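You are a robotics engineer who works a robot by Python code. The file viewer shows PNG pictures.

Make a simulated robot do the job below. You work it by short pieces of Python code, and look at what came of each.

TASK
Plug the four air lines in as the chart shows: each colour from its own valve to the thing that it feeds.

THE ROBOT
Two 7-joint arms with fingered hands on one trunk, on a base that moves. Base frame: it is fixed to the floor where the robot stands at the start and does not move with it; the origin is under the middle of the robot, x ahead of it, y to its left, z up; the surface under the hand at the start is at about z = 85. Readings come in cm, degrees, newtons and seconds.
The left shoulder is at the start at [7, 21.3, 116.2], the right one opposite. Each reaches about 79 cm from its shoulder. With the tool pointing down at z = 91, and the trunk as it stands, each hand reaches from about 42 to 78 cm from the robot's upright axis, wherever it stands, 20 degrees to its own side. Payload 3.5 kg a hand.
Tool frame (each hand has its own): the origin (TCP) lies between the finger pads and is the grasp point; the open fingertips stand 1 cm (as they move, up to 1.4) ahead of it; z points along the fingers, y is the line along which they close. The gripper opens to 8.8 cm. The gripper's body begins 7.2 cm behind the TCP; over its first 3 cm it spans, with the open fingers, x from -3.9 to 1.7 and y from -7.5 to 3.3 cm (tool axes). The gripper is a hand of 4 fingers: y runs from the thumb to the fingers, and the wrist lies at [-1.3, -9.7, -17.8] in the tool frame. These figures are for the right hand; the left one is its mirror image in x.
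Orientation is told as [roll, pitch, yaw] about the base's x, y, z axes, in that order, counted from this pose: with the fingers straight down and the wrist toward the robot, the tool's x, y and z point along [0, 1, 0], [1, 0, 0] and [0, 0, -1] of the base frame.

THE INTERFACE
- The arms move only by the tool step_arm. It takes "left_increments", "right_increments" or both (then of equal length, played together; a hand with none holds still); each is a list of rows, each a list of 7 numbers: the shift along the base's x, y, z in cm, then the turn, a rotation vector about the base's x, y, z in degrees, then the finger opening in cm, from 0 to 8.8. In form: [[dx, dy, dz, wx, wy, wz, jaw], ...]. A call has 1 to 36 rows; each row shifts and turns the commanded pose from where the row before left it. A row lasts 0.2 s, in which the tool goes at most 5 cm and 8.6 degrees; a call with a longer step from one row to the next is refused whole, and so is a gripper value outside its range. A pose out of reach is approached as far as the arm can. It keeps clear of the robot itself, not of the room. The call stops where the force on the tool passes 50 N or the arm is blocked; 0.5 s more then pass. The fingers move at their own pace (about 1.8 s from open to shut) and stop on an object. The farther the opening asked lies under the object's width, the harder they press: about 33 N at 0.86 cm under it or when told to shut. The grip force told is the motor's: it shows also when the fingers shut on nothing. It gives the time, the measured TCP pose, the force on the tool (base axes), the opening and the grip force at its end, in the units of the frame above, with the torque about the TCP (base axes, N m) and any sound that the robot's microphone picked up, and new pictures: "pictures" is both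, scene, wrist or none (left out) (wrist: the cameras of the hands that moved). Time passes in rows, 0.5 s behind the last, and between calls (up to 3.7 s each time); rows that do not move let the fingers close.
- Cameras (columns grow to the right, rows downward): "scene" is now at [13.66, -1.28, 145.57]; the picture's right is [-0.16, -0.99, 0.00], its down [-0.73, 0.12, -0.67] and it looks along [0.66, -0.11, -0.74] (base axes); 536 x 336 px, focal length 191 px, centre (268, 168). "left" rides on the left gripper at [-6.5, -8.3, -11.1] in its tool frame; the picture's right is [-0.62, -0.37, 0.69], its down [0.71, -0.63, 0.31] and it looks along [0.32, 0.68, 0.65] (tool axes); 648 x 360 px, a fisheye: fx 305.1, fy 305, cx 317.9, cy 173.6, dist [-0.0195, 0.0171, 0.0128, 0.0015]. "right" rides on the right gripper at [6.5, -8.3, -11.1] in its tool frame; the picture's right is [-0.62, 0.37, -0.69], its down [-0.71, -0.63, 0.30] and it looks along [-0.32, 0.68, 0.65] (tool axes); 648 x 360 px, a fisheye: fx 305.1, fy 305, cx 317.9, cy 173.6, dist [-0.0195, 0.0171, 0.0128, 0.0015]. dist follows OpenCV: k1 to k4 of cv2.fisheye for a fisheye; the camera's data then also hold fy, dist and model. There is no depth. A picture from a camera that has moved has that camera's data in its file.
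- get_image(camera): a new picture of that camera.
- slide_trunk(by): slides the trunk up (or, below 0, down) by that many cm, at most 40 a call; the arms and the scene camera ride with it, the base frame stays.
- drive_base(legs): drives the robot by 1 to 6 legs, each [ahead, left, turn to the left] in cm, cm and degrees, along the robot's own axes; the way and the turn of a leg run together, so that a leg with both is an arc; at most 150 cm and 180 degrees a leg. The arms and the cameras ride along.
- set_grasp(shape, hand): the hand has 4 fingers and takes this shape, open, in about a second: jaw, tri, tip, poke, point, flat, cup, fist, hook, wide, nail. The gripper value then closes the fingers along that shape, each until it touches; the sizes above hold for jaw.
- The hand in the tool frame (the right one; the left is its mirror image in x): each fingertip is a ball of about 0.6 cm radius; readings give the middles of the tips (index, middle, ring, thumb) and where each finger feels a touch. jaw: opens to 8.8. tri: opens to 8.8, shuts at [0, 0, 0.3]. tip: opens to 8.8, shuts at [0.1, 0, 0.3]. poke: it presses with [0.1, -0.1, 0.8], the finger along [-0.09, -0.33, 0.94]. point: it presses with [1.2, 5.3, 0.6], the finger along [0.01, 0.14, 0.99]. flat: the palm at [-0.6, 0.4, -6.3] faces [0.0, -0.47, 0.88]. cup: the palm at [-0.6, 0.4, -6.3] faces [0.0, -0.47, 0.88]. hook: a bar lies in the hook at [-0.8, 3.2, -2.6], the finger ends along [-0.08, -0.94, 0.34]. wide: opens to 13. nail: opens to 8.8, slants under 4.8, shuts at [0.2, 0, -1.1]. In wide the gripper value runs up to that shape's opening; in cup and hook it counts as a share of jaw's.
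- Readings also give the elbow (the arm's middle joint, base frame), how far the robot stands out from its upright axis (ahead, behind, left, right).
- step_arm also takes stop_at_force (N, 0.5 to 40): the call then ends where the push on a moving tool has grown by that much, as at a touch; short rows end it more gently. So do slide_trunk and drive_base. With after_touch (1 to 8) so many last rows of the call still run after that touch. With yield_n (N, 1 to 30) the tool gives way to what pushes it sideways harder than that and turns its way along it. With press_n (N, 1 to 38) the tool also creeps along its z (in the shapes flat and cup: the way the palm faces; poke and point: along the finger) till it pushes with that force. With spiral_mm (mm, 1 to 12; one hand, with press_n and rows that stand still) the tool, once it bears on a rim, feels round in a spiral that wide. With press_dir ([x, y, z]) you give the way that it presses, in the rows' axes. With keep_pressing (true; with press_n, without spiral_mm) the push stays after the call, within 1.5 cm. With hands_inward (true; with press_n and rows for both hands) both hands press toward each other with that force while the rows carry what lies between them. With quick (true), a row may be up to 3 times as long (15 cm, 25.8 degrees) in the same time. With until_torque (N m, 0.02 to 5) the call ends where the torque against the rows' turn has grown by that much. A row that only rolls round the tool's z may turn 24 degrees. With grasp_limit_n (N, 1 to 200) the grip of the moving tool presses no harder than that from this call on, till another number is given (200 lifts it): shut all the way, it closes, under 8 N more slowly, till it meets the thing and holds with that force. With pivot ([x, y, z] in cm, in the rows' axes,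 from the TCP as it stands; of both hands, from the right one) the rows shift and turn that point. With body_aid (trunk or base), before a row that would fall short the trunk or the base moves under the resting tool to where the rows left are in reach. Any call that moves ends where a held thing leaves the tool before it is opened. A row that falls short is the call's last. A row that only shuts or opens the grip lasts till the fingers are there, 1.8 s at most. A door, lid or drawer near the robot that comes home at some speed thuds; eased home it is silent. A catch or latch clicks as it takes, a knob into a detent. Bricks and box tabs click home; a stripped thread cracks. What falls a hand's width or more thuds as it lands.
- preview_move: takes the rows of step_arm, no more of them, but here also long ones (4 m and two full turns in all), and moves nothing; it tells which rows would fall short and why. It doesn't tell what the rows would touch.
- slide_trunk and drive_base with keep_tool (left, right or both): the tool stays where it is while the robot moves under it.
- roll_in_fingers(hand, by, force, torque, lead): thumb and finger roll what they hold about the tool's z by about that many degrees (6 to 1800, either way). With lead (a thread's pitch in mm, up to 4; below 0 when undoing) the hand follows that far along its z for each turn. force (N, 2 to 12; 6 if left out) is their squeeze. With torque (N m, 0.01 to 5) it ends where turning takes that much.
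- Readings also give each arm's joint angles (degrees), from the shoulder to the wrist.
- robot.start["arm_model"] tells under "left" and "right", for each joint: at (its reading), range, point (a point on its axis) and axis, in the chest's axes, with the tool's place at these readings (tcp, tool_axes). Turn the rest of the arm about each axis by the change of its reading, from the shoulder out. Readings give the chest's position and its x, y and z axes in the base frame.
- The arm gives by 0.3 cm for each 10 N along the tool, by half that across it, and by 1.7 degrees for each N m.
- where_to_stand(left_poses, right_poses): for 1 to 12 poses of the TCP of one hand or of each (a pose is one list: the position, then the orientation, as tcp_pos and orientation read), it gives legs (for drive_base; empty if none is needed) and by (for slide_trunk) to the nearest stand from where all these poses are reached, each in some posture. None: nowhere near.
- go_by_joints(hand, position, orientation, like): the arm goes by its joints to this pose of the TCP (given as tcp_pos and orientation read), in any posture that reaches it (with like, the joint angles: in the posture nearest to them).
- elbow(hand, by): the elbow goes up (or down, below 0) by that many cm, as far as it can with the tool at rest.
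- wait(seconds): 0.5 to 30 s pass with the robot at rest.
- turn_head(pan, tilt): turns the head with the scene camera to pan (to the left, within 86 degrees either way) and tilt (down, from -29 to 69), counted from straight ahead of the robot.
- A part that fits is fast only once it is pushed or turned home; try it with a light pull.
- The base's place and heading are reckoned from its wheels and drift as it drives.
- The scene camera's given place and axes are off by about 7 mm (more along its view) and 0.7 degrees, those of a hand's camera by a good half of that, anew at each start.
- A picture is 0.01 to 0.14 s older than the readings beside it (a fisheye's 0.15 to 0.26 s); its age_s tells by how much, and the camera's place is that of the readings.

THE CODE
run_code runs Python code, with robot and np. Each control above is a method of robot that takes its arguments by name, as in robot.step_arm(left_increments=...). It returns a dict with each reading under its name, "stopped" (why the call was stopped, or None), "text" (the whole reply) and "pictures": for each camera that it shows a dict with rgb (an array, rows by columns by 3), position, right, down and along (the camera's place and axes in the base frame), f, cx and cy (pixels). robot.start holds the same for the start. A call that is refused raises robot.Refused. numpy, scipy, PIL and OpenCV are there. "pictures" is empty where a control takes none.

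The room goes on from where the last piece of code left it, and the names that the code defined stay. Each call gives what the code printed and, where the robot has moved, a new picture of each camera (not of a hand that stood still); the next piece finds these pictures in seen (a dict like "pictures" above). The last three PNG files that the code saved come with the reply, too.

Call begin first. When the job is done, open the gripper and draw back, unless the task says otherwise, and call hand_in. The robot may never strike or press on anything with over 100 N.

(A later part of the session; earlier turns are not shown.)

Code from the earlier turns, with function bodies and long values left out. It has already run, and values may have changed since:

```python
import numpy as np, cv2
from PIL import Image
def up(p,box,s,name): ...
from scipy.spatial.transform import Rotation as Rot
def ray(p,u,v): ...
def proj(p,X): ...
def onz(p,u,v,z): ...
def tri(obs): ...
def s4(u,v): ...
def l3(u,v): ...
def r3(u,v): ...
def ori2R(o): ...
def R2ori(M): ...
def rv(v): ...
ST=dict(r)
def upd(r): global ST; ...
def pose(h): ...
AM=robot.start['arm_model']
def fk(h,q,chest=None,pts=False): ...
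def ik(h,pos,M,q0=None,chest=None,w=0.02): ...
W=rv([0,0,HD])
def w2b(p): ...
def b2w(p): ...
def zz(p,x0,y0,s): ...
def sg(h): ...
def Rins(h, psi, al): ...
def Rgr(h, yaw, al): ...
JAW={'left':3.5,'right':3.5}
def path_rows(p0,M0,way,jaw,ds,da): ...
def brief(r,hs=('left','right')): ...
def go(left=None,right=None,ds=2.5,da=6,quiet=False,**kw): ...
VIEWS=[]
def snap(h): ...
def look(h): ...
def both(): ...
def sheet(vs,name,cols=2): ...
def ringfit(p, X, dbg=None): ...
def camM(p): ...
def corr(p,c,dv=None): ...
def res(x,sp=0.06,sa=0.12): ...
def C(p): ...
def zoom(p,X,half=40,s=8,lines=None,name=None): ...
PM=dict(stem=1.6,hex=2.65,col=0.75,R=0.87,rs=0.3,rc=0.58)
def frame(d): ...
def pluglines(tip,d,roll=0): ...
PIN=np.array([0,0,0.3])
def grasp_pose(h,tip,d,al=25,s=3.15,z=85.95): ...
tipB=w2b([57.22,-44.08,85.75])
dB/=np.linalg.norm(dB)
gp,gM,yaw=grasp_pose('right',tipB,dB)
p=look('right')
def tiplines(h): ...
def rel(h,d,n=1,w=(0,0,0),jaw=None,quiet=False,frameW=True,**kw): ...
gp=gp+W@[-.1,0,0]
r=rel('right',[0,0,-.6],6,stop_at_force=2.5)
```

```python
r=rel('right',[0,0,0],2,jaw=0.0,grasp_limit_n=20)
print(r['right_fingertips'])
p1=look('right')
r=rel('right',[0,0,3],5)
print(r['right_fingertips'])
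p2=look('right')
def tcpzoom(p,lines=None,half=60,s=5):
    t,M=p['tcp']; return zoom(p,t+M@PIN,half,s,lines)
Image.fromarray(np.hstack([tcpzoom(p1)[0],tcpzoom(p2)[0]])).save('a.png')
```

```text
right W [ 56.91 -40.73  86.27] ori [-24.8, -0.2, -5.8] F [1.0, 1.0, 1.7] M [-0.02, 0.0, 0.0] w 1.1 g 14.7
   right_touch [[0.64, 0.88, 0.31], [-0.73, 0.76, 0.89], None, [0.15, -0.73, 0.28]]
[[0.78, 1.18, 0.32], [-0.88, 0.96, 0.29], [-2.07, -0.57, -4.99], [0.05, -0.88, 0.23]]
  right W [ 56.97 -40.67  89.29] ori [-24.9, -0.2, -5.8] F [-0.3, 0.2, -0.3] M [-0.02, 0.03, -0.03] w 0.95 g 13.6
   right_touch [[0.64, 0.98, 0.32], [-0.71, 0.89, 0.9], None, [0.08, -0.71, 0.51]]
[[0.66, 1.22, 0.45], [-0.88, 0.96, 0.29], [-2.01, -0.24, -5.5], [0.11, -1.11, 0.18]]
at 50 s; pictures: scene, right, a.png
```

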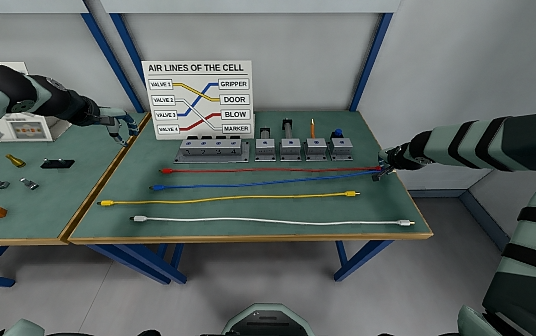

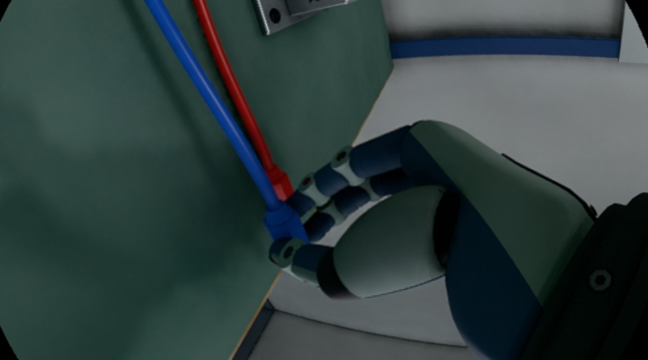

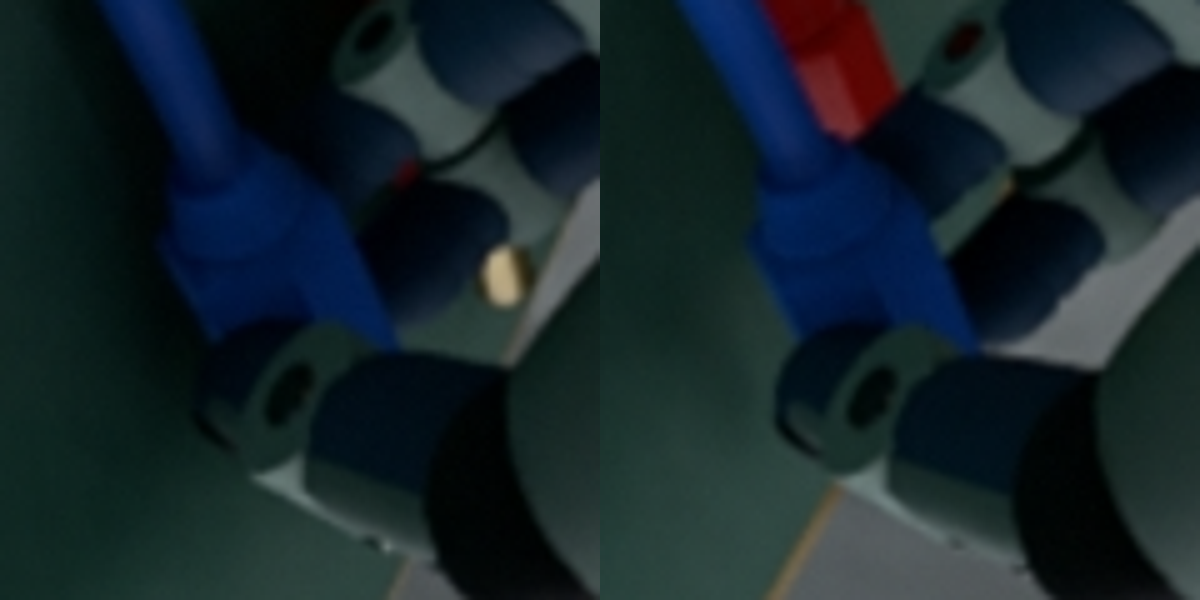

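```python
def slerp(A,B,t): return rv(Rot.from_matrix(B@A.T).as_rotvec(degrees=True)*t)@A
Mi=Rins('right',55,25)
r=go(right=[(w2b([57,-39,95]),gM),(w2b([58,-33,99]),slerp(gM,Mi,.5))],ds=1.5,da=4)
s1=snap('scene')
r=go(right=[(w2b([60,-24,100]),Mi)],ds=1.5,da=4)
s2=snap('scene');p=look('right')
def sc(p,name=None,box=(70,30,470,260),s=3):
    im=Image.fromarray(p['rgb']).crop(box); im=im.resize((im.width*s,im.height*s),Image.BICUBIC)
    if name: im.save(name)
    return np.array(im)
Image.fromarray(np.vstack([sc(s1),sc(s2)])).save('a.png')
tcpzoom(p);Image.fromarray(tcpzoom(p)[0]).save('b.png')
```

```text
right W [ 58.03 -33.15  99.13] ori [20.1, -8.3, -25.3] F [0.1, 0.1, 0.6] M [-0.02, 0.02, -0.01] w 0.98 g 14.1
   right_touch [[0.64, 0.86, 0.32], [-0.72, 0.78, 0.83], None, [0.05, -0.71, 0.48]]
  right W [ 59.24 -27.42  99.81] ori [49.8, -4.4, -38.5] F [0.1, 0.1, 0.3] M [0.01, 0.0, 0.0] w 0.0 g 0.0
  STOPPED stopped in row 10 (right hand): the held thing left the tool; the commanded pose is now the measured one
   heard thud
at 57 s; pictures: scene, right, a.png, b.png
```

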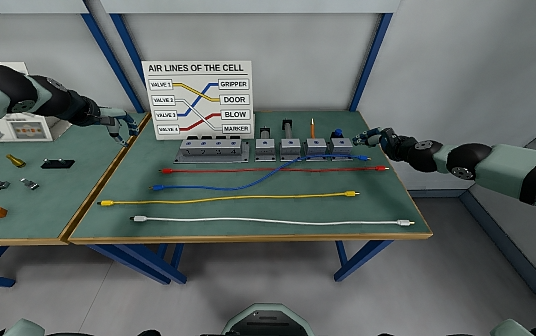

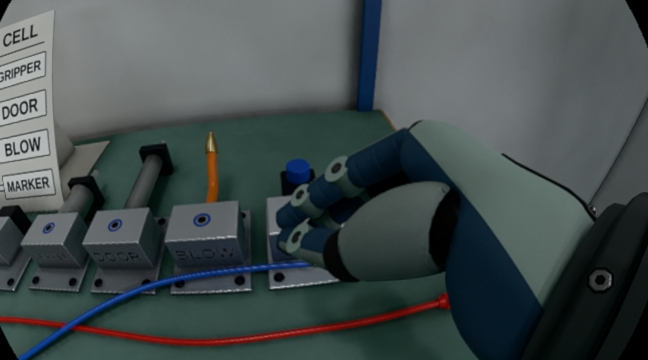

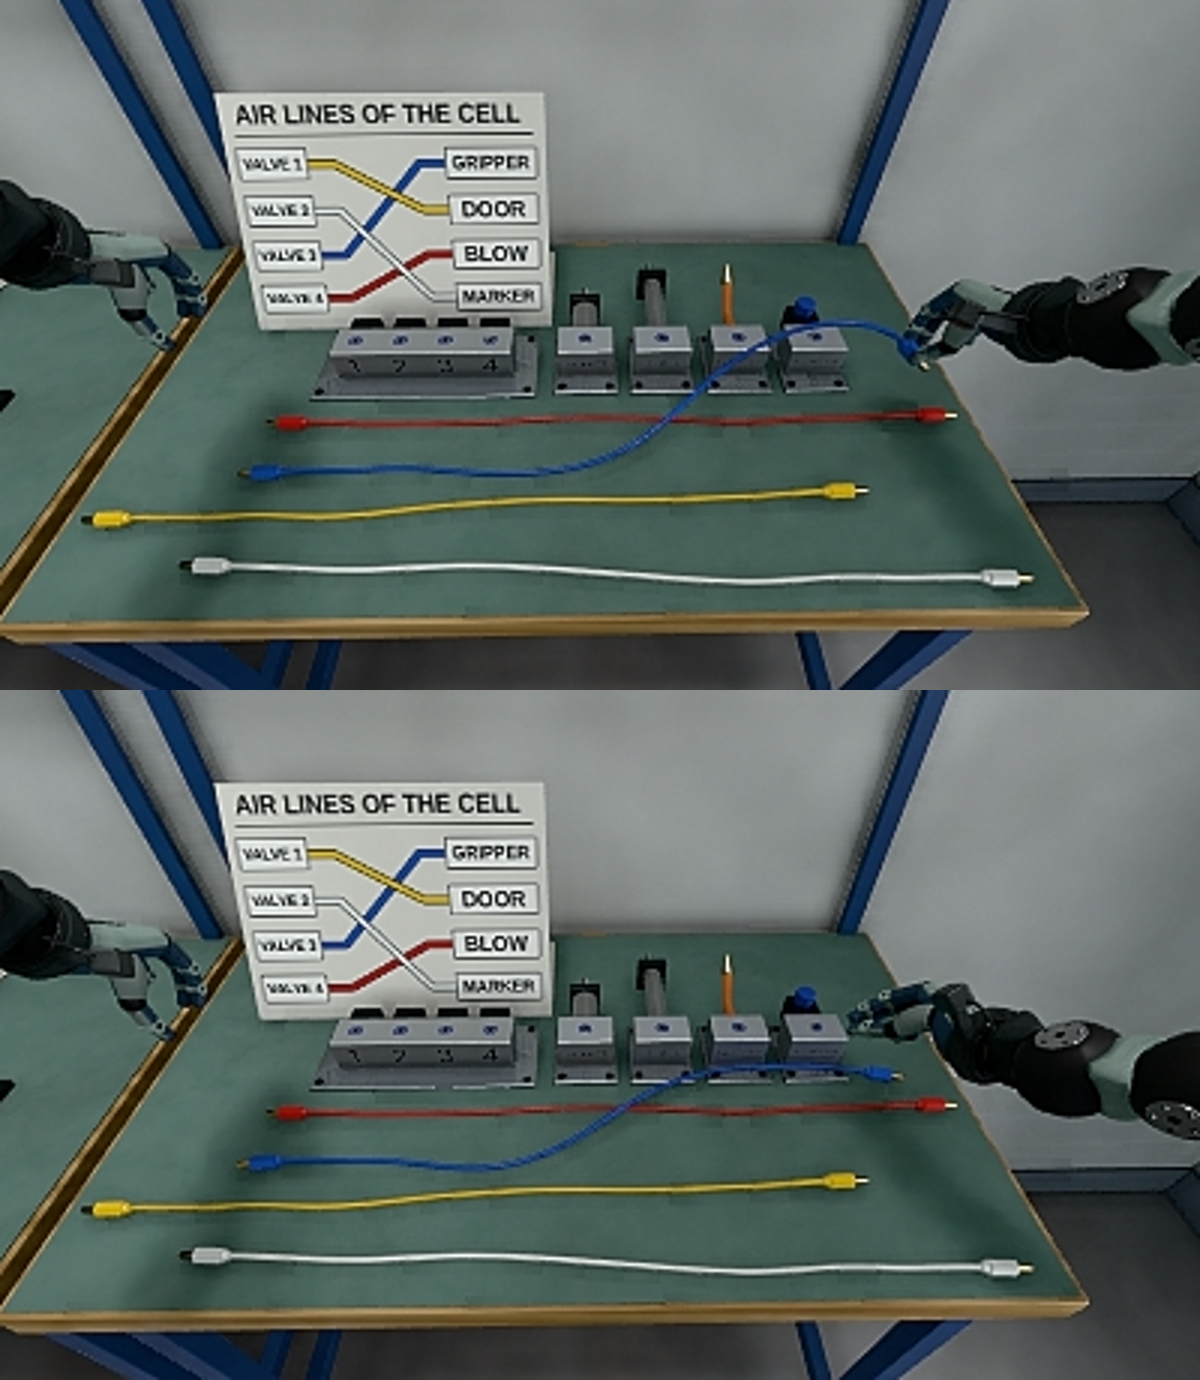

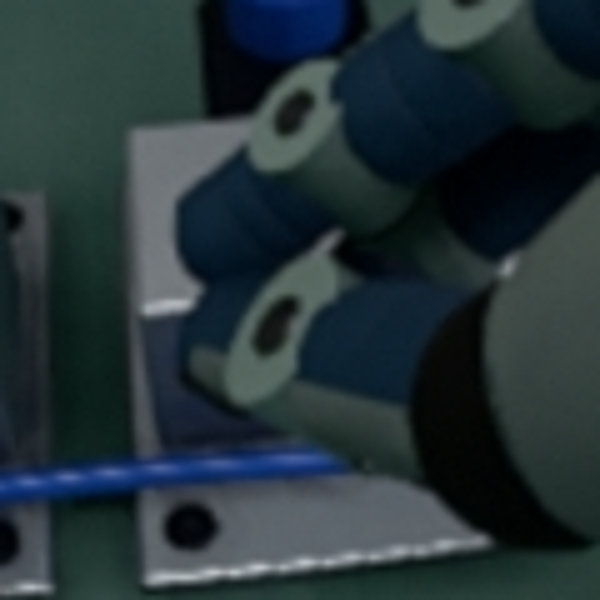

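```python
JAW['right']=3.0
r=go(right=(w2b([62,-40,98]),Rgr('right',0,10)),grasp_limit_n=30)
r=upd(robot.set_grasp(shape='tip',hand='right'))
r=rel('right',[0,0,0],2,jaw=3.0);print(r['right_fingertips'])
p=look('right')
im,f1=zoom(p,w2b([66,-37,85.7]),50,8,None,'a.png')
```

```text
right W [ 61.89 -39.86  98.02] ori [-9.9, 0.0, -9.6] F [-0.2, 0.0, 0.4] M [-0.01, 0.0, 0.01] w 2.91 g 0.0
  right W [ 61.87 -39.86  97.98] ori [-9.9, -0.1, -9.6] F [0.9, -0.4, 0.6] M [0.03, 0.0, 0.03] w 2.61 g 0.1
[[-0.01, 2.01, 0.38], [-0.78, -0.3, -3.95], [-2.12, -0.55, -4.7], [-0.03, -2.0, 0.27]]
at 63 s; pictures: scene, right, a.png
```

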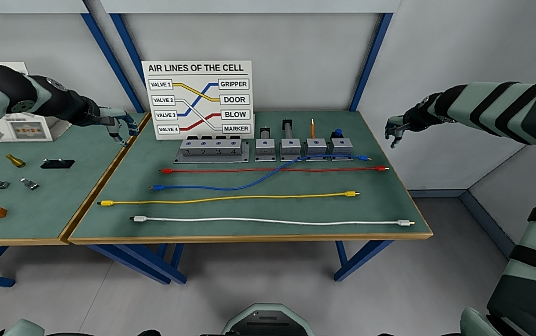

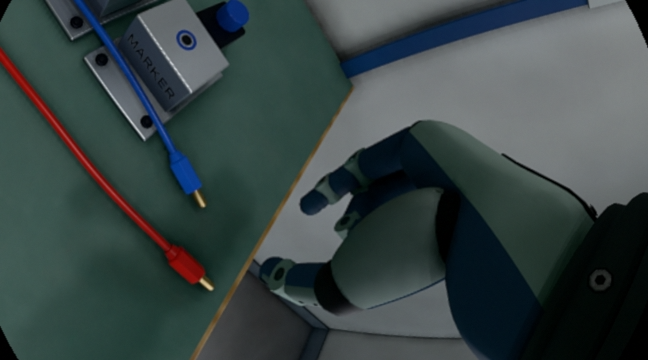

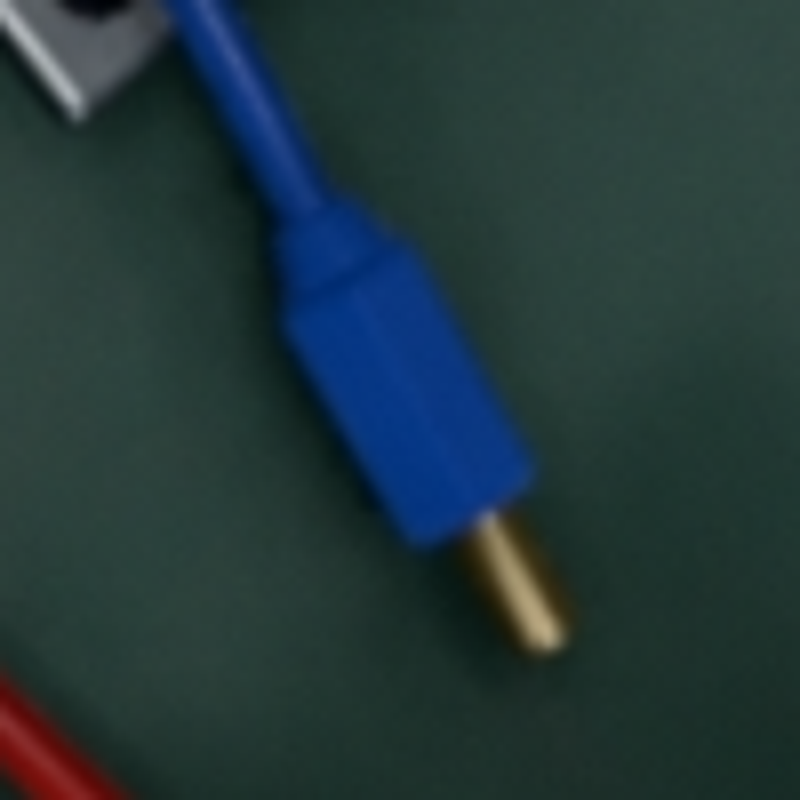

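```python
def from_px(f,tip_uv,back_uv,z=85.75,zb=None):
    t=onz(*f(*tip_uv),z); b=onz(*f(*back_uv),z if zb is None else zb); d=t-b; n=np.linalg.norm(d); d/=n
    t=(t+b)/2+d*2.5
    print('tip',b2w(t),'dir',d@W,'len',round(n,2)); return t,d
tipB,dB=from_px(f1,(548,640),(305,213))
gp,gM,yaw=grasp_pose('right',tipB,dB,al=25,s=3.05,z=85.72);print(b2w(gp),yaw)
i1,_=zoom(p,tipB-dB*2.5,40,8,pluglines(tipB,dB))
r=go(right=[(gp+[0,0,8],gM),(gp+[0,0,2.5],gM)],ds=1.5,stop_at_force=5)
p=look('right')
i2,f2=zoom(p,tipB-dB*2.5,53,6,pluglines(tipB,dB)+tiplines('right'))
def hs(*ims,name='a.png'):
    H=max(i.shape[0] for i in ims); Image.fromarray(np.hstack([np.pad(i,((0,H-i.shape[0]),(0,0),(0,0))) for i in ims])).save(name)
hs(i1,i2)
```

```text
tip [ 65.51 -39.7   85.75] dir [-0.18 -0.98  0.  ] len 5.0
[ 66.09 -36.58  85.99] -10.525844884607238
  right W [ 66.33 -36.49  88.45] ori [-24.9, 0.2, -20.2] F [0.3, -0.5, 1.4] M [-0.02, 0.03, 0.03] w 2.86 g 0.1
at 69 s; pictures: scene, right, a.png
```

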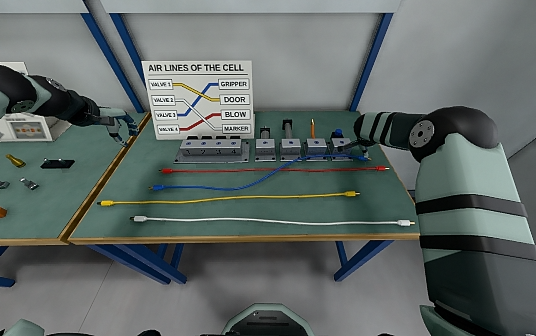

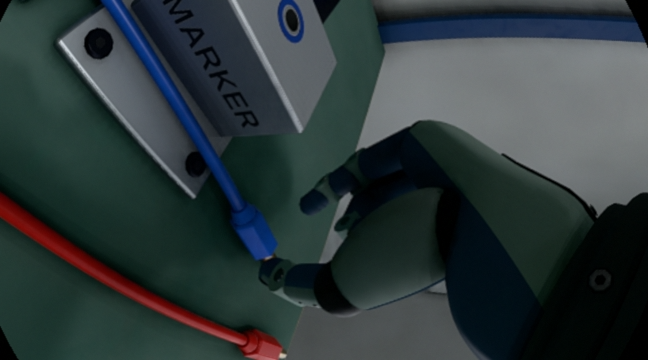

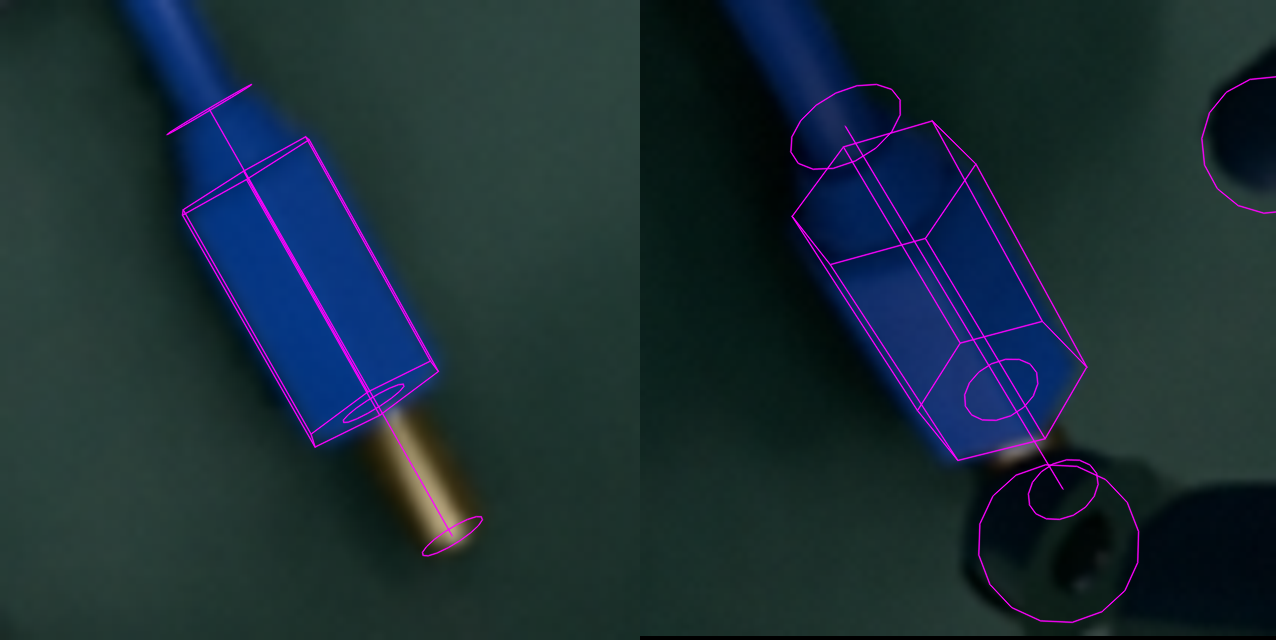

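```python
MNT={}
for h in ('left','right'):
    vs=[v for v in VIEWS if v.get('hand')==h]
    offs=np.array([(v['position']-v['tcp'][0])@v['tcp'][1] for v in vs]); Rs=Rot.from_matrix(np.array([v['tcp'][1].T@camM(v) for v in vs]))
    MNT[h]=(offs.mean(0),Rs.mean().as_matrix()); print(h,len(vs),offs.mean(0),offs.std(0),(Rs*Rs.mean().inv()).as_rotvec(degrees=True).std(0))
def cam_tcp(p):
    o,Rm=MNT[p['hand']]; M=Rot.from_matrix(camM(p)@Rm.T).as_matrix(); return p['position']-M@o,M
for v in VIEWS[-6:]:
    if 'hand' in v: print(b2w(cam_tcp(v)[0]),b2w(v['tcp'][0]))
print(b2w(fk('right',ST['right_joint angles'])[0]))
```

```text
left 8 [ -6.48  -8.27 -11.07] [0.06 0.08 0.11] [0.07 0.1  0.07]
right 14 [  6.54  -8.29 -11.18] [0.1  0.08 0.11] [0.06 0.09 0.05]
[ 56.94 -40.78  89.3 ] [ 56.96 -40.68  89.29]
[ 59.24 -27.08  99.68] [ 59.29 -27.41  99.79]
[ 62.03 -39.92  97.95] [ 61.87 -39.86  97.98]
[ 66.15 -36.49  88.54] [ 66.1  -36.58  88.5 ]
[ 65.99 -36.59  88.79]
at 69 s; pictures: none, as the robot has not moved
```

```python
r=rel('right',[-.1,-.03,-2.0],4,jaw=2.7,stop_at_force=4)
r=rel('right',[0,0,-.9],9,stop_at_force=2.5)
print(r['right_fingertips'])
```

```text
right W [ 66.19 -36.58  86.51] ori [-24.9, 0.2, -20.2] F [0.8, 0.3, -0.1] M [0.02, -0.01, -0.02] w 2.6 g 0.0
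  right W [ 65.97 -36.45  86.1 ] ori [-24.9, 0.1, -20.2] F [1.2, -0.7, 1.5] M [-0.02, -0.04, -0.01] w 2.59 g 0.0
  STOPPED stopped in row 7 (right hand): the force on the tool changed by as much as was asked; the commanded pose now lies on the row's line, as far along as the tool got
   right_touch [[0.18, 2.02, 0.98], None, None, None]
[[-0.01, 1.95, 0.36], [-0.79, -0.31, -3.85], [-2.12, -0.55, -4.7], [0.01, -2.11, 0.22]]
at 72 s; pictures: scene, right
```

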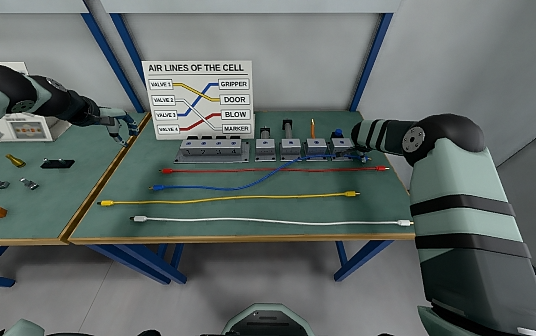

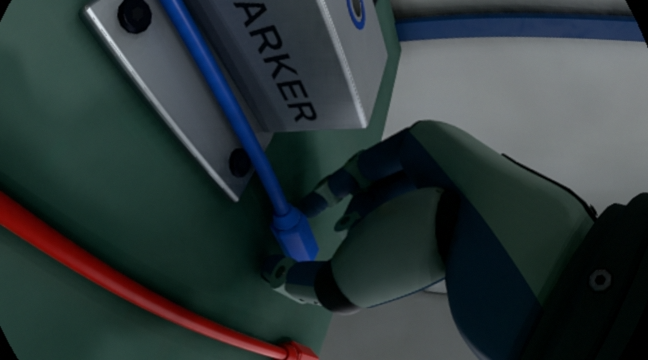

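```python
r=rel('right',[0,0,0],3,press_n=3,press_dir=[0,0,-1])
r=rel('right',[0,0,0],4,jaw=0.0,grasp_limit_n=30,press_n=3,press_dir=[0,0,-1])
print(r['right_fingertips'])
p1=look('right')
r=rel('right',[0,0,2],5)
print(r['right_fingertips'])
p2=look('right')
hs(tcpzoom(p1)[0],tcpzoom(p2)[0])
```

```text
right W [ 66.03 -36.56  86.08] ori [-24.9, 0.1, -20.2] F [-0.1, 0.2, 2.0] M [0.01, -0.05, 0.01] w 2.59 g 0.1
   right_touch [[0.31, 2.08, 0.98], None, None, [0.27, -2.22, 1.02]]
  right W [ 66.23 -36.63  86.01] ori [-24.9, -0.1, -20.2] F [0.8, -0.4, 3.6] M [-0.01, -0.08, -0.03] w 1.01 g 29.7
   right_touch [[0.08, 0.87, 0.29], None, None, [0.07, -0.69, 0.35]]
[[0.07, 1.07, 0.25], [-0.7, -0.3, -4.15], [-2.11, -0.55, -5.04], [0.05, -1.03, 0.19]]
  right W [ 66.08 -36.68  87.88] ori [-25.0, -0.2, -20.2] F [0.9, 0.3, 0.9] M [0.0, 0.03, 0.0] w 1.11 g 13.5
   right_touch [[0.03, 0.64, 0.28], None, None, [0.03, -0.87, 0.29]]
[[0.09, 1.04, 0.33], [-0.67, -0.31, -5.05], [-2.11, -0.25, -5.58], [0.09, -1.28, 0.21]]
at 77 s; pictures: scene, right, a.png
```

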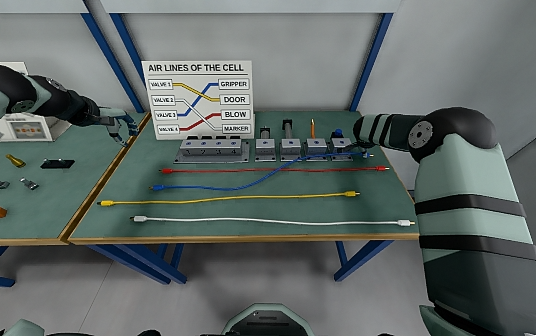

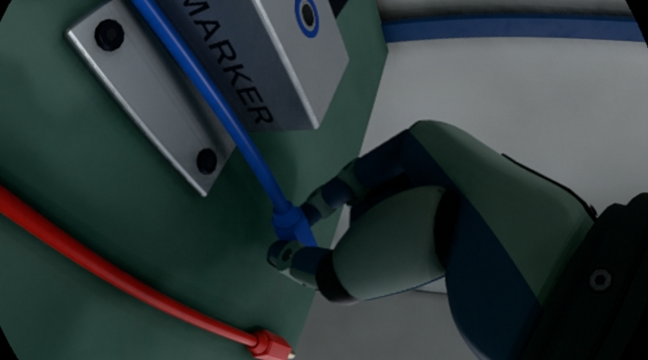

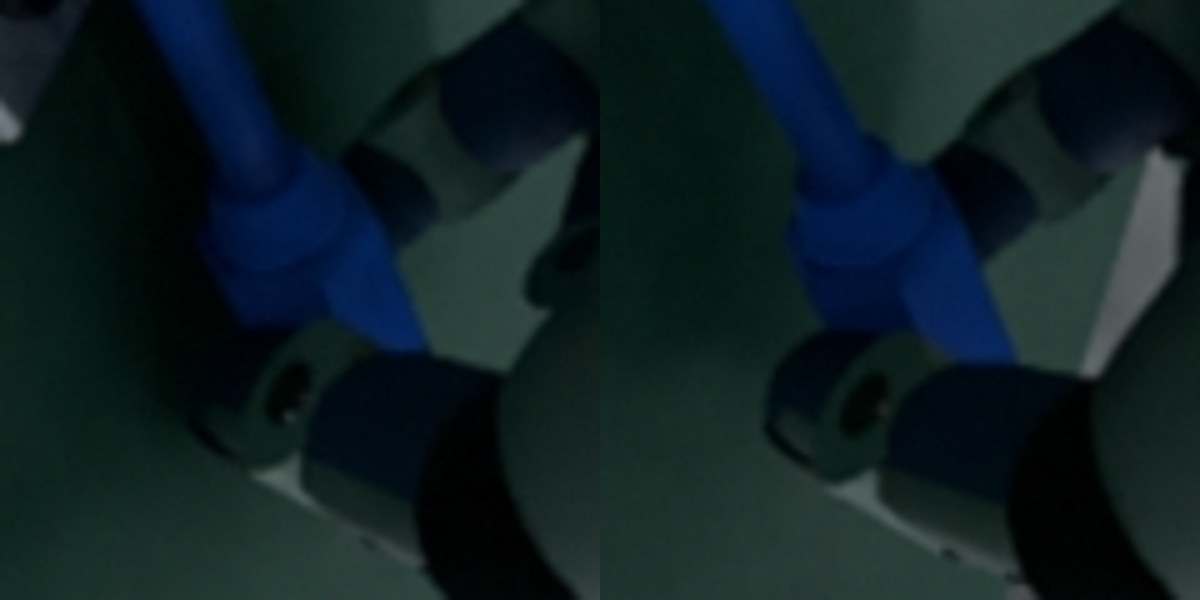

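```python
def gs(h='right'): print('   grip',ST[h+'_grip_force'],'w',ST[h+'_width'],'tips',ST[h+'_fingertips'][0],ST[h+'_fingertips'][3])
upd(robot.wait(seconds=3));brief(ST,['right']);gs()
ims=[]
for t,pp in [(.25,[63,-36.5,89.5]),(.5,[60,-35,91])]:
    r=go(right=(w2b(pp),slerp(gM,Mi,t)),ds=1,da=3,stop_at_force=6);gs()
    ims.append(tcpzoom(look('right'))[0])
hs(*ims)
```

```text
right W [ 66.11 -36.66  87.87] ori [-25.0, -0.2, -20.2] F [-0.1, 0.4, -0.8] M [0.0, -0.02, 0.0] w 1.01 g 13.9
   right_touch [[-0.02, 0.74, 0.22], None, None, [0.21, -0.93, 0.29]]
   heard thud
   grip 13.9 w 1.01 tips [0.09, 1.04, 0.33] [0.09, -1.28, 0.21]
  right W [ 62.96 -36.45  89.4 ] ori [-2.8, -3.3, -25.4] F [1.1, 0.1, 0.5] M [-0.04, 0.01, -0.02] w 1.01 g 13.7
   right_touch [[0.02, 0.75, 0.33], None, None, [0.09, -0.86, 0.31]]
   grip 13.7 w 1.01 tips [0.09, 1.04, 0.33] [0.09, -1.28, 0.21]
  right W [ 60.11 -35.02  91.2 ] ori [19.9, -5.0, -32.3] F [0.1, 0.2, -0.3] M [-0.01, -0.01, 0.01] w 1.0 g 13.1
   right_touch [[0.04, 0.76, 0.36], None, None, [0.14, -0.81, 0.29]]
   grip 13.1 w 1.0 tips [0.09, 1.04, 0.33] [0.02, -1.15, 0.21]
at 85 s; pictures: scene, right, a.png
```

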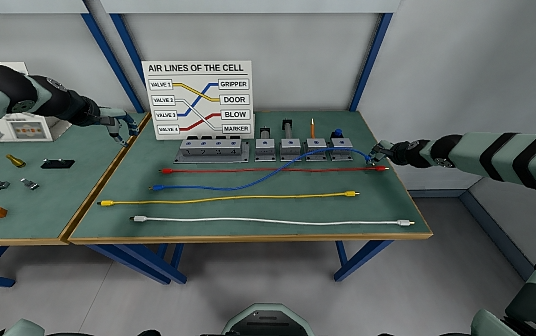

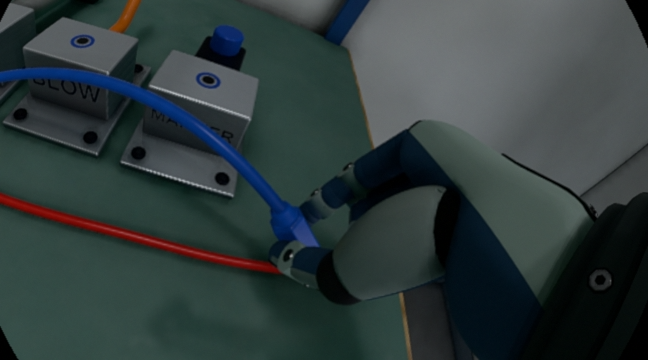

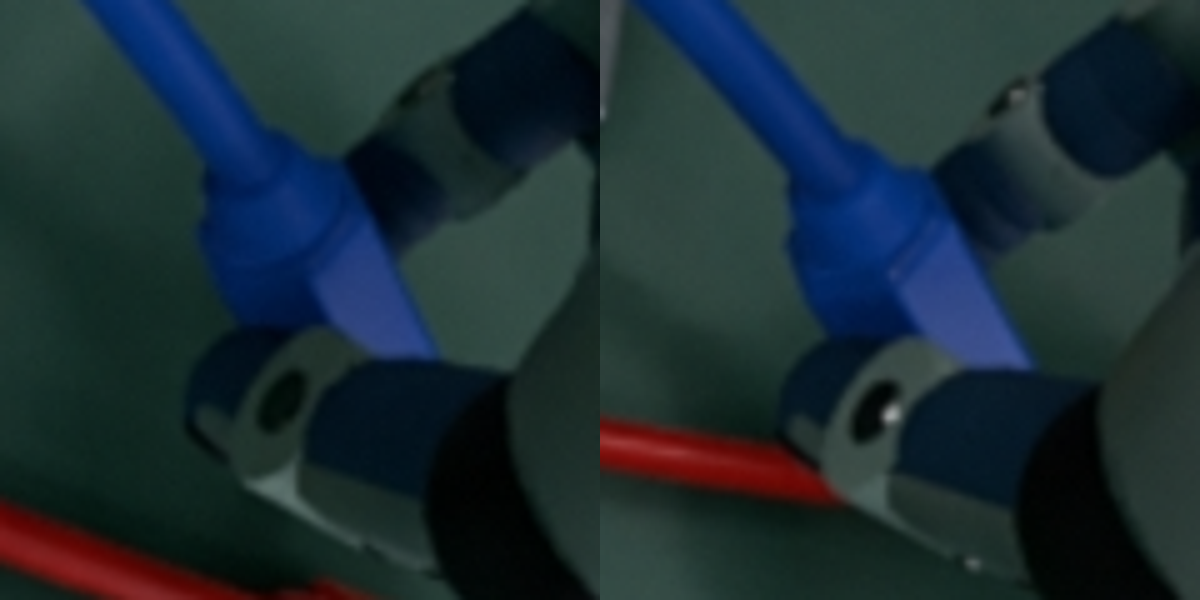

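```python
def upd(r):
    global ST
    ST={k:v for k,v in ST.items() if not('touch' in k or k=='heard')}; ST.update({k:v for k,v in r.items() if k!='pictures'}); return r
ims=[]
for t,pp in [(.75,[58,-31,92.5]),(1,[58,-26,93.5])]:
    r=go(right=(w2b(pp),slerp(gM,Mi,t)),ds=1,da=3,stop_at_force=6);gs()
    ims.append(tcpzoom(look('right'))[0])
hs(*ims)
```

```text
right W [ 57.81 -31.11  92.36] ori [43.0, -3.9, -39.1] F [0.0, 0.0, -0.2] M [-0.02, 0.02, 0.0] w 0.96 g 13.6
   right_touch [[0.0, 0.76, 0.31], None, None, [0.14, -0.82, 0.29]]
   grip 13.6 w 0.96 tips [0.09, 1.04, 0.33] [0.02, -1.15, 0.21]
  right W [ 58.07 -25.79  93.46] ori [64.8, -0.3, -44.6] F [0.2, 0.7, 0.3] M [-0.01, 0.03, -0.01] w 0.96 g 13.3
   right_touch [[0.07, 0.7, 0.34], None, None, [0.06, -0.8, 0.28]]
   grip 13.3 w 0.96 tips [0.09, 1.04, 0.33] [0.14, -1.19, 0.17]
at 92 s; pictures: scene, right, a.png
```

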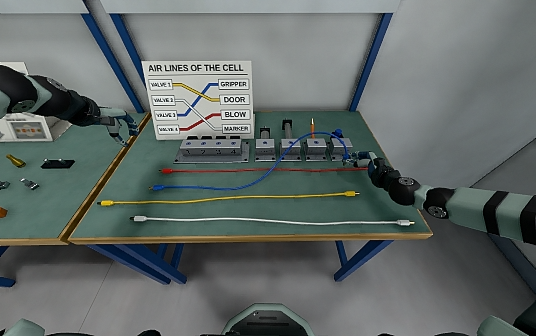

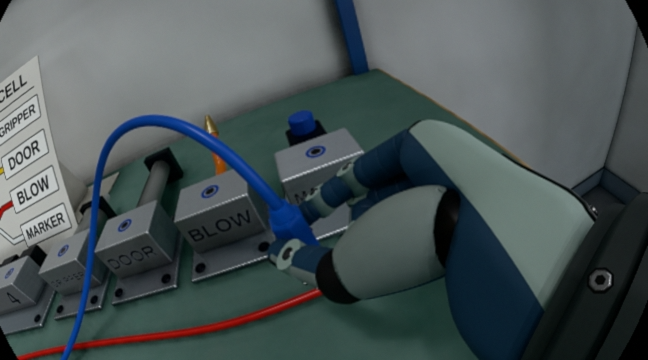

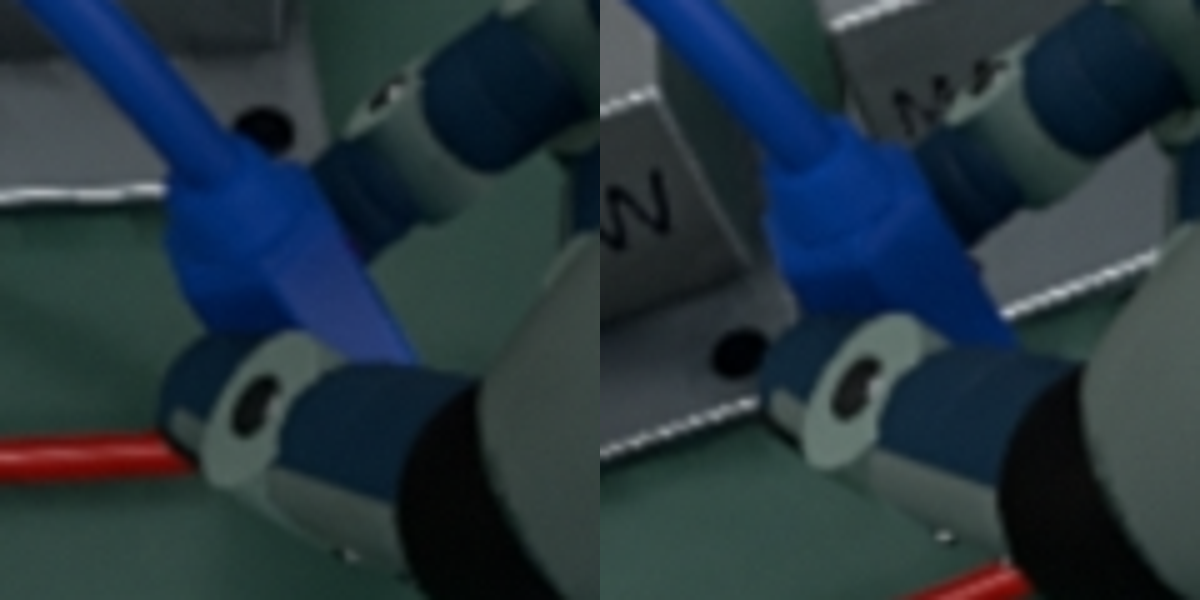

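```python
r=go(right=(w2b([59,-14,95]),Mi),ds=1,da=3,stop_at_force=6);gs()
s1=snap('scene')
r=go(right=(w2b([62,-3,96.5]),Mi),ds=1,da=3,stop_at_force=6);gs()
s2=snap('scene');p=look('right')
Image.fromarray(np.vstack([sc(s1),sc(s2)])).save('a.png')
print(ST['right_joint angles'])
```

```text
right W [ 58.99 -14.04  95.19] ori [65.2, 0.1, -44.7] F [0.2, -0.2, 0.0] M [0.0, 0.04, 0.0] w 0.94 g 13.6
   right_touch [[0.02, 0.87, 0.29], None, None, [0.04, -0.72, 0.28]]
   grip 13.6 w 0.94 tips [0.11, 1.12, 0.42] [0.17, -1.11, 0.15]
  right W [62.02 -2.78 96.33] ori [64.9, 0.1, -44.1] F [0.0, 0.1, 0.0] M [0.02, 0.02, 0.0] w 1.06 g 13.4
   right_touch [[0.6, 0.83, 0.27], None, None, [0.15, -0.66, 0.19]]
   grip 13.4 w 1.06 tips [0.73, 1.03, 0.42] [0.17, -1.11, 0.15]
[116.3, 24.0, 46.5, 107.5, 13.9, 47.3, 33.9]
at 104 s; pictures: scene, right, a.png
```

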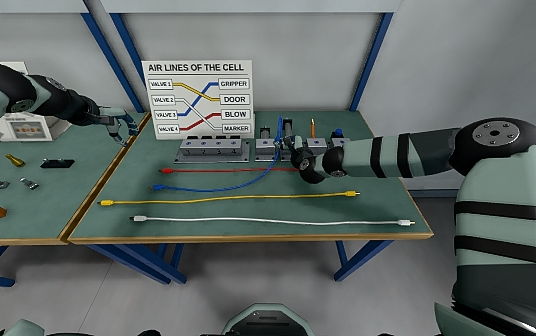

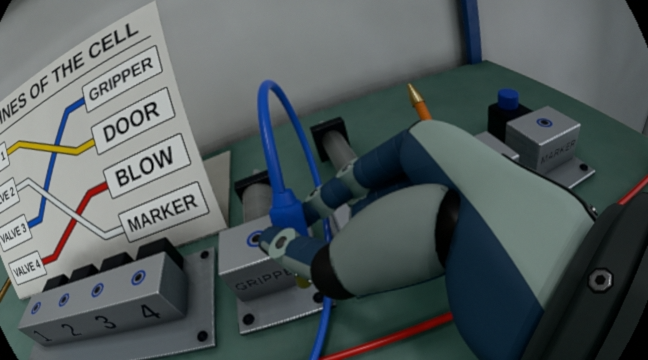

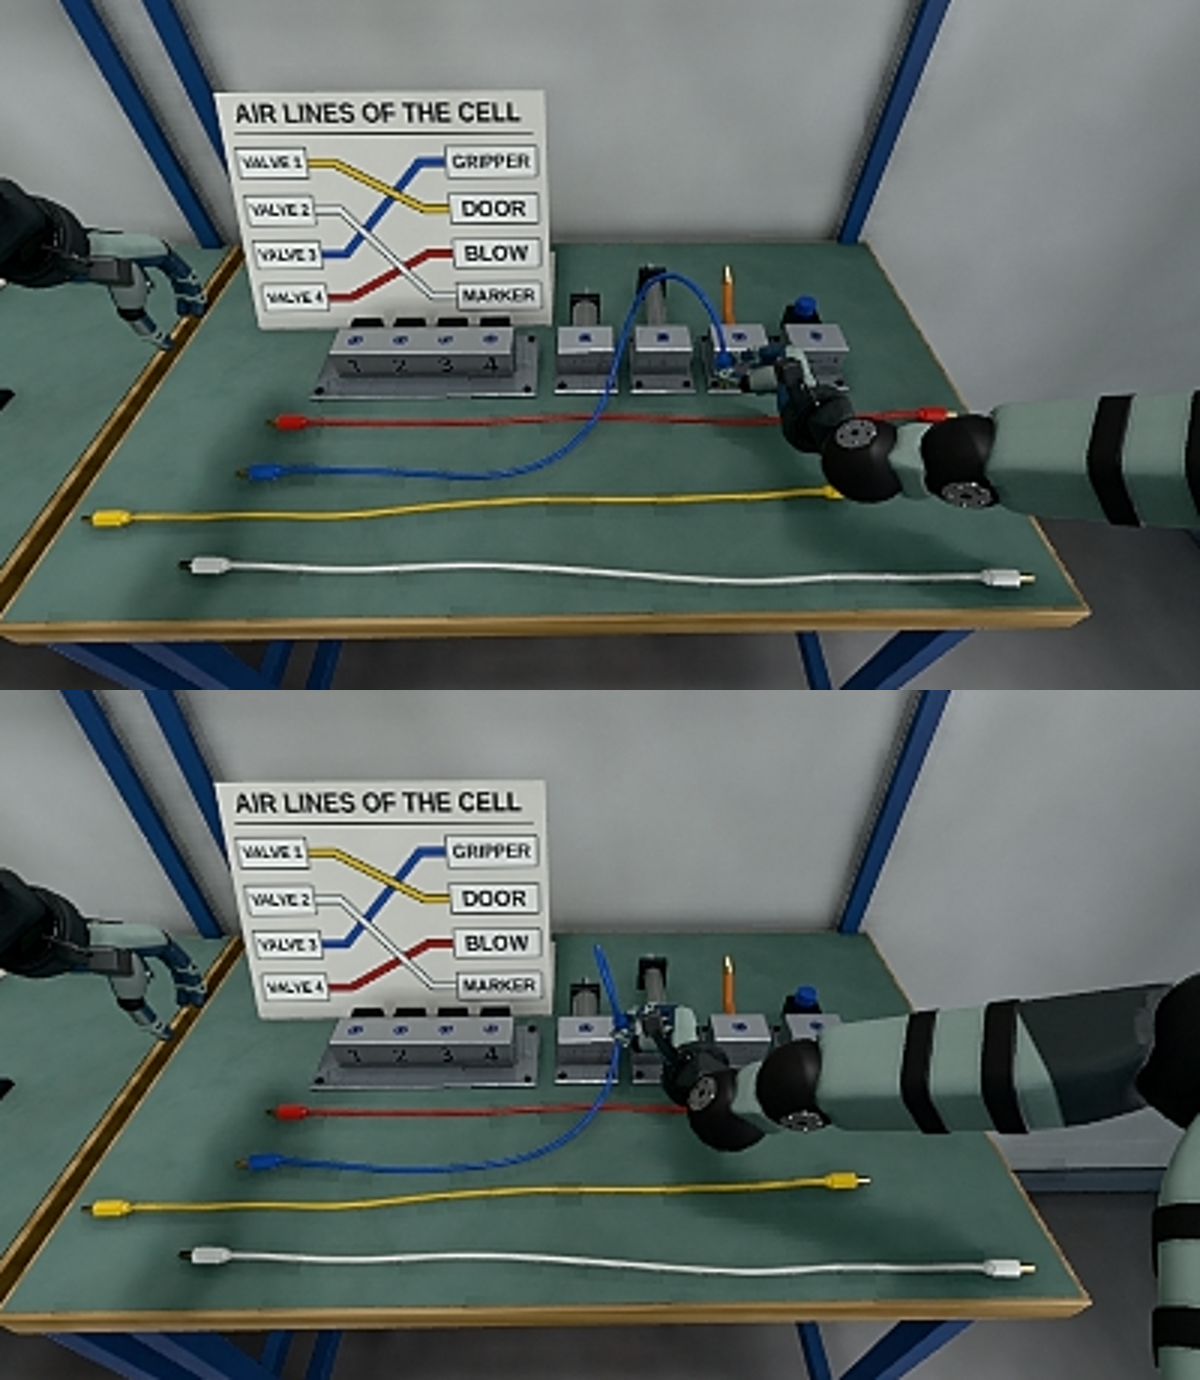

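```python
def handpts(h):
    s=sg(h)
    P_=[[0,0,.9],[0,3,0],[0,-3,0],[2,4,-4],[-3.9,4,-4],[2,3.3,-9],[-3.9,3.3,-9],[1.7,-7.5,-9],[-3.9,-7.5,-9],[0,-5,-5],[8,-8.3,-11.1],[6.5,-10.5,-12],[6.5,-6.5,-10],[6.5,-8.3,-14],[-5.5,-9.7,-17.8],[3,-9.7,-17.8],[-1.3,-14,-17],[-1.3,-5.5,-20]]
    return np.array(P_)*[s,1,1]
def obs_pose(h,cam,tgt,px,roll):
    # camera at cam, target seen at pixel px; roll about the view ray (0: picture upright)
    o,Rm=MNT[h]; v=tgt-cam; v/=np.linalg.norm(v)
    rgt=np.cross(v,[0,0,1.]);rgt/=np.linalg.norm(rgt); A=np.stack([rgt,np.cross(v,rgt),v],1)
    e=dict(position=np.zeros(3),right=[1,0,0],down=[0,1,0],along=[0,0,1],**{k:VIEWS[0][k] for k in('f','fy','cx','cy','dist','model')})
    dc=ray(e,*px)[1]; Q=Rot.align_vectors([[0,0,1.]],[dc])[0].as_matrix()
    Mc=rv(v*roll)@A@Q; M=Mc@Rm.T
    return cam-M@o,M
def obs_list(h,camW,tgt,pxs=None,rolls=range(-90,91,15),show=6):
    out=[]
    if pxs is None: pxs=[(480,150),(540,200),(460,260),(400,90)]
    for px in pxs:
        if h=='right': px=(648-px[0],px[1])
        for ro in rolls:
            t,M=obs_pose(h,w2b(camW),tgt,px,ro); Pw=b2w(t+handpts(h)@M.T)
            clr=min((Pw[:,2]-np.where(Pw[:,0]>64,92,87)).min(), np.where((Pw[:,1]>4)&(Pw[:,1]<50),76+(Pw[:,2]-85)*.2-Pw[:,0],9).min())
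            if clr<1.5: continue
            q,e=ik(h,t,M); rg=np.array(AM[h]['range']); mg=np.minimum(q-rg[:,0],rg[:,1]-q).min()
            if e>.1: continue
            turn=Rot.from_matrix(M@pose(h)[1].T).magnitude()*57.3
            out.append((min(mg,25)+min(clr,4)*3-turn*.1,px,ro,t,M,clr,q,turn))
    out.sort(key=lambda o:-o[0])
    for o in out[:show]: print(o[1],o[2],'tcp',b2w(o[3]).round(1),'z',(o[4][:,2]@W).round(2),'clr',round(o[5],1),o[6].round(),round(o[7]))
    return out
tg=w2b([65,0,93])
o1=obs_list('left',[58,20,99],tg)
```

```text
(540, 200) 30 tcp [70.6 11.5 99.1] z [ 0.34 -0.8  -0.49] clr 4.4 [ 79.  29.  79.  40. -33. -44. -63.] 79
(540, 200) 45 tcp [ 69.7  10.5 101.3] z [ 0.39 -0.79 -0.47] clr 6.6 [ 79.  28.  82.  39. -34. -50. -75.] 88
(480, 150) 60 tcp [69.   9.4 99.5] z [ 0.42 -0.64 -0.64] clr 5.3 [ 90.  28.  64.  44. -33. -48. -82.] 89
(480, 150) 45 tcp [69.6 10.2 97.6] z [ 0.31 -0.67 -0.68] clr 3.4 [ 86.  27.  68.  40. -27. -49. -73.] 79
(540, 200) 60 tcp [ 68.2   9.4 103.1] z [ 0.45 -0.78 -0.43] clr 8.5 [ 81.  28.  82.  41. -37. -54. -85.] 98
(480, 150) 75 tcp [ 67.9   8.6 101. ] z [ 0.52 -0.62 -0.59] clr 7.1 [ 94.  29.  59.  49. -38. -46. -92.] 99
at 104 s; pictures: none, as the robot has not moved
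```

```python
t,M=obs_pose('left',w2b([55,20,100]),tg,(520,200),30);print(b2w(t),b2w(t+handpts('left')@M.T).min(0),ik('left',t,M))
JAW['left']=1.0
upd(robot.set_grasp(shape='tip',hand='left'))
r=go(left=[(t+W@[-5,10,4],M),(t,M)],stop_at_force=6)
pl=look('left');pr=snap('right');brief(ST);gs()
tr,Mr=pose('right');c=tr+Mr@PIN
i1,f1=zoom(pl,c,50,7);i2,f2=zoom(pr,c+[0,0,-.5],70,5);hs(i1,i2)
```

```text
[68.22 12.41 99.25] [53.59 11.36 96.82] (array([ 88.72,  38.92,  63.56,  61.82, -34.48, -27.21, -62.48]), np.float64(5.766954039393806e-05))
  left W [68.28 12.31 99.01] ori [-22.2, -54.2, -46.2] F [-0.2, -0.4, -0.3] M [-0.02, 0.02, 0.01] w 1.28 g 0.0
   right_touch [[0.12, 0.71, 0.31], None, None, [0.13, -0.71, 0.36]]
  left W [68.18 12.29 99.08] ori [-22.4, -54.2, -46.2] F [-0.4, 0.4, -0.6] M [-0.04, -0.05, 0.01] w 1.28 g 0.0
  right W [61.92 -3.05 96.38] ori [65.0, 0.1, -44.1] F [0.1, -0.5, 0.3] M [0.01, 0.02, 0.01] w 0.95 g 13.8
   right_touch [[0.12, 0.75, 0.34], None, None, [0.08, -0.86, 0.28]]
   grip 13.8 w 0.95 tips [0.03, 1.02, 0.34] [0.06, -1.16, 0.18]
at 118 s; pictures: scene, left, a.png
```

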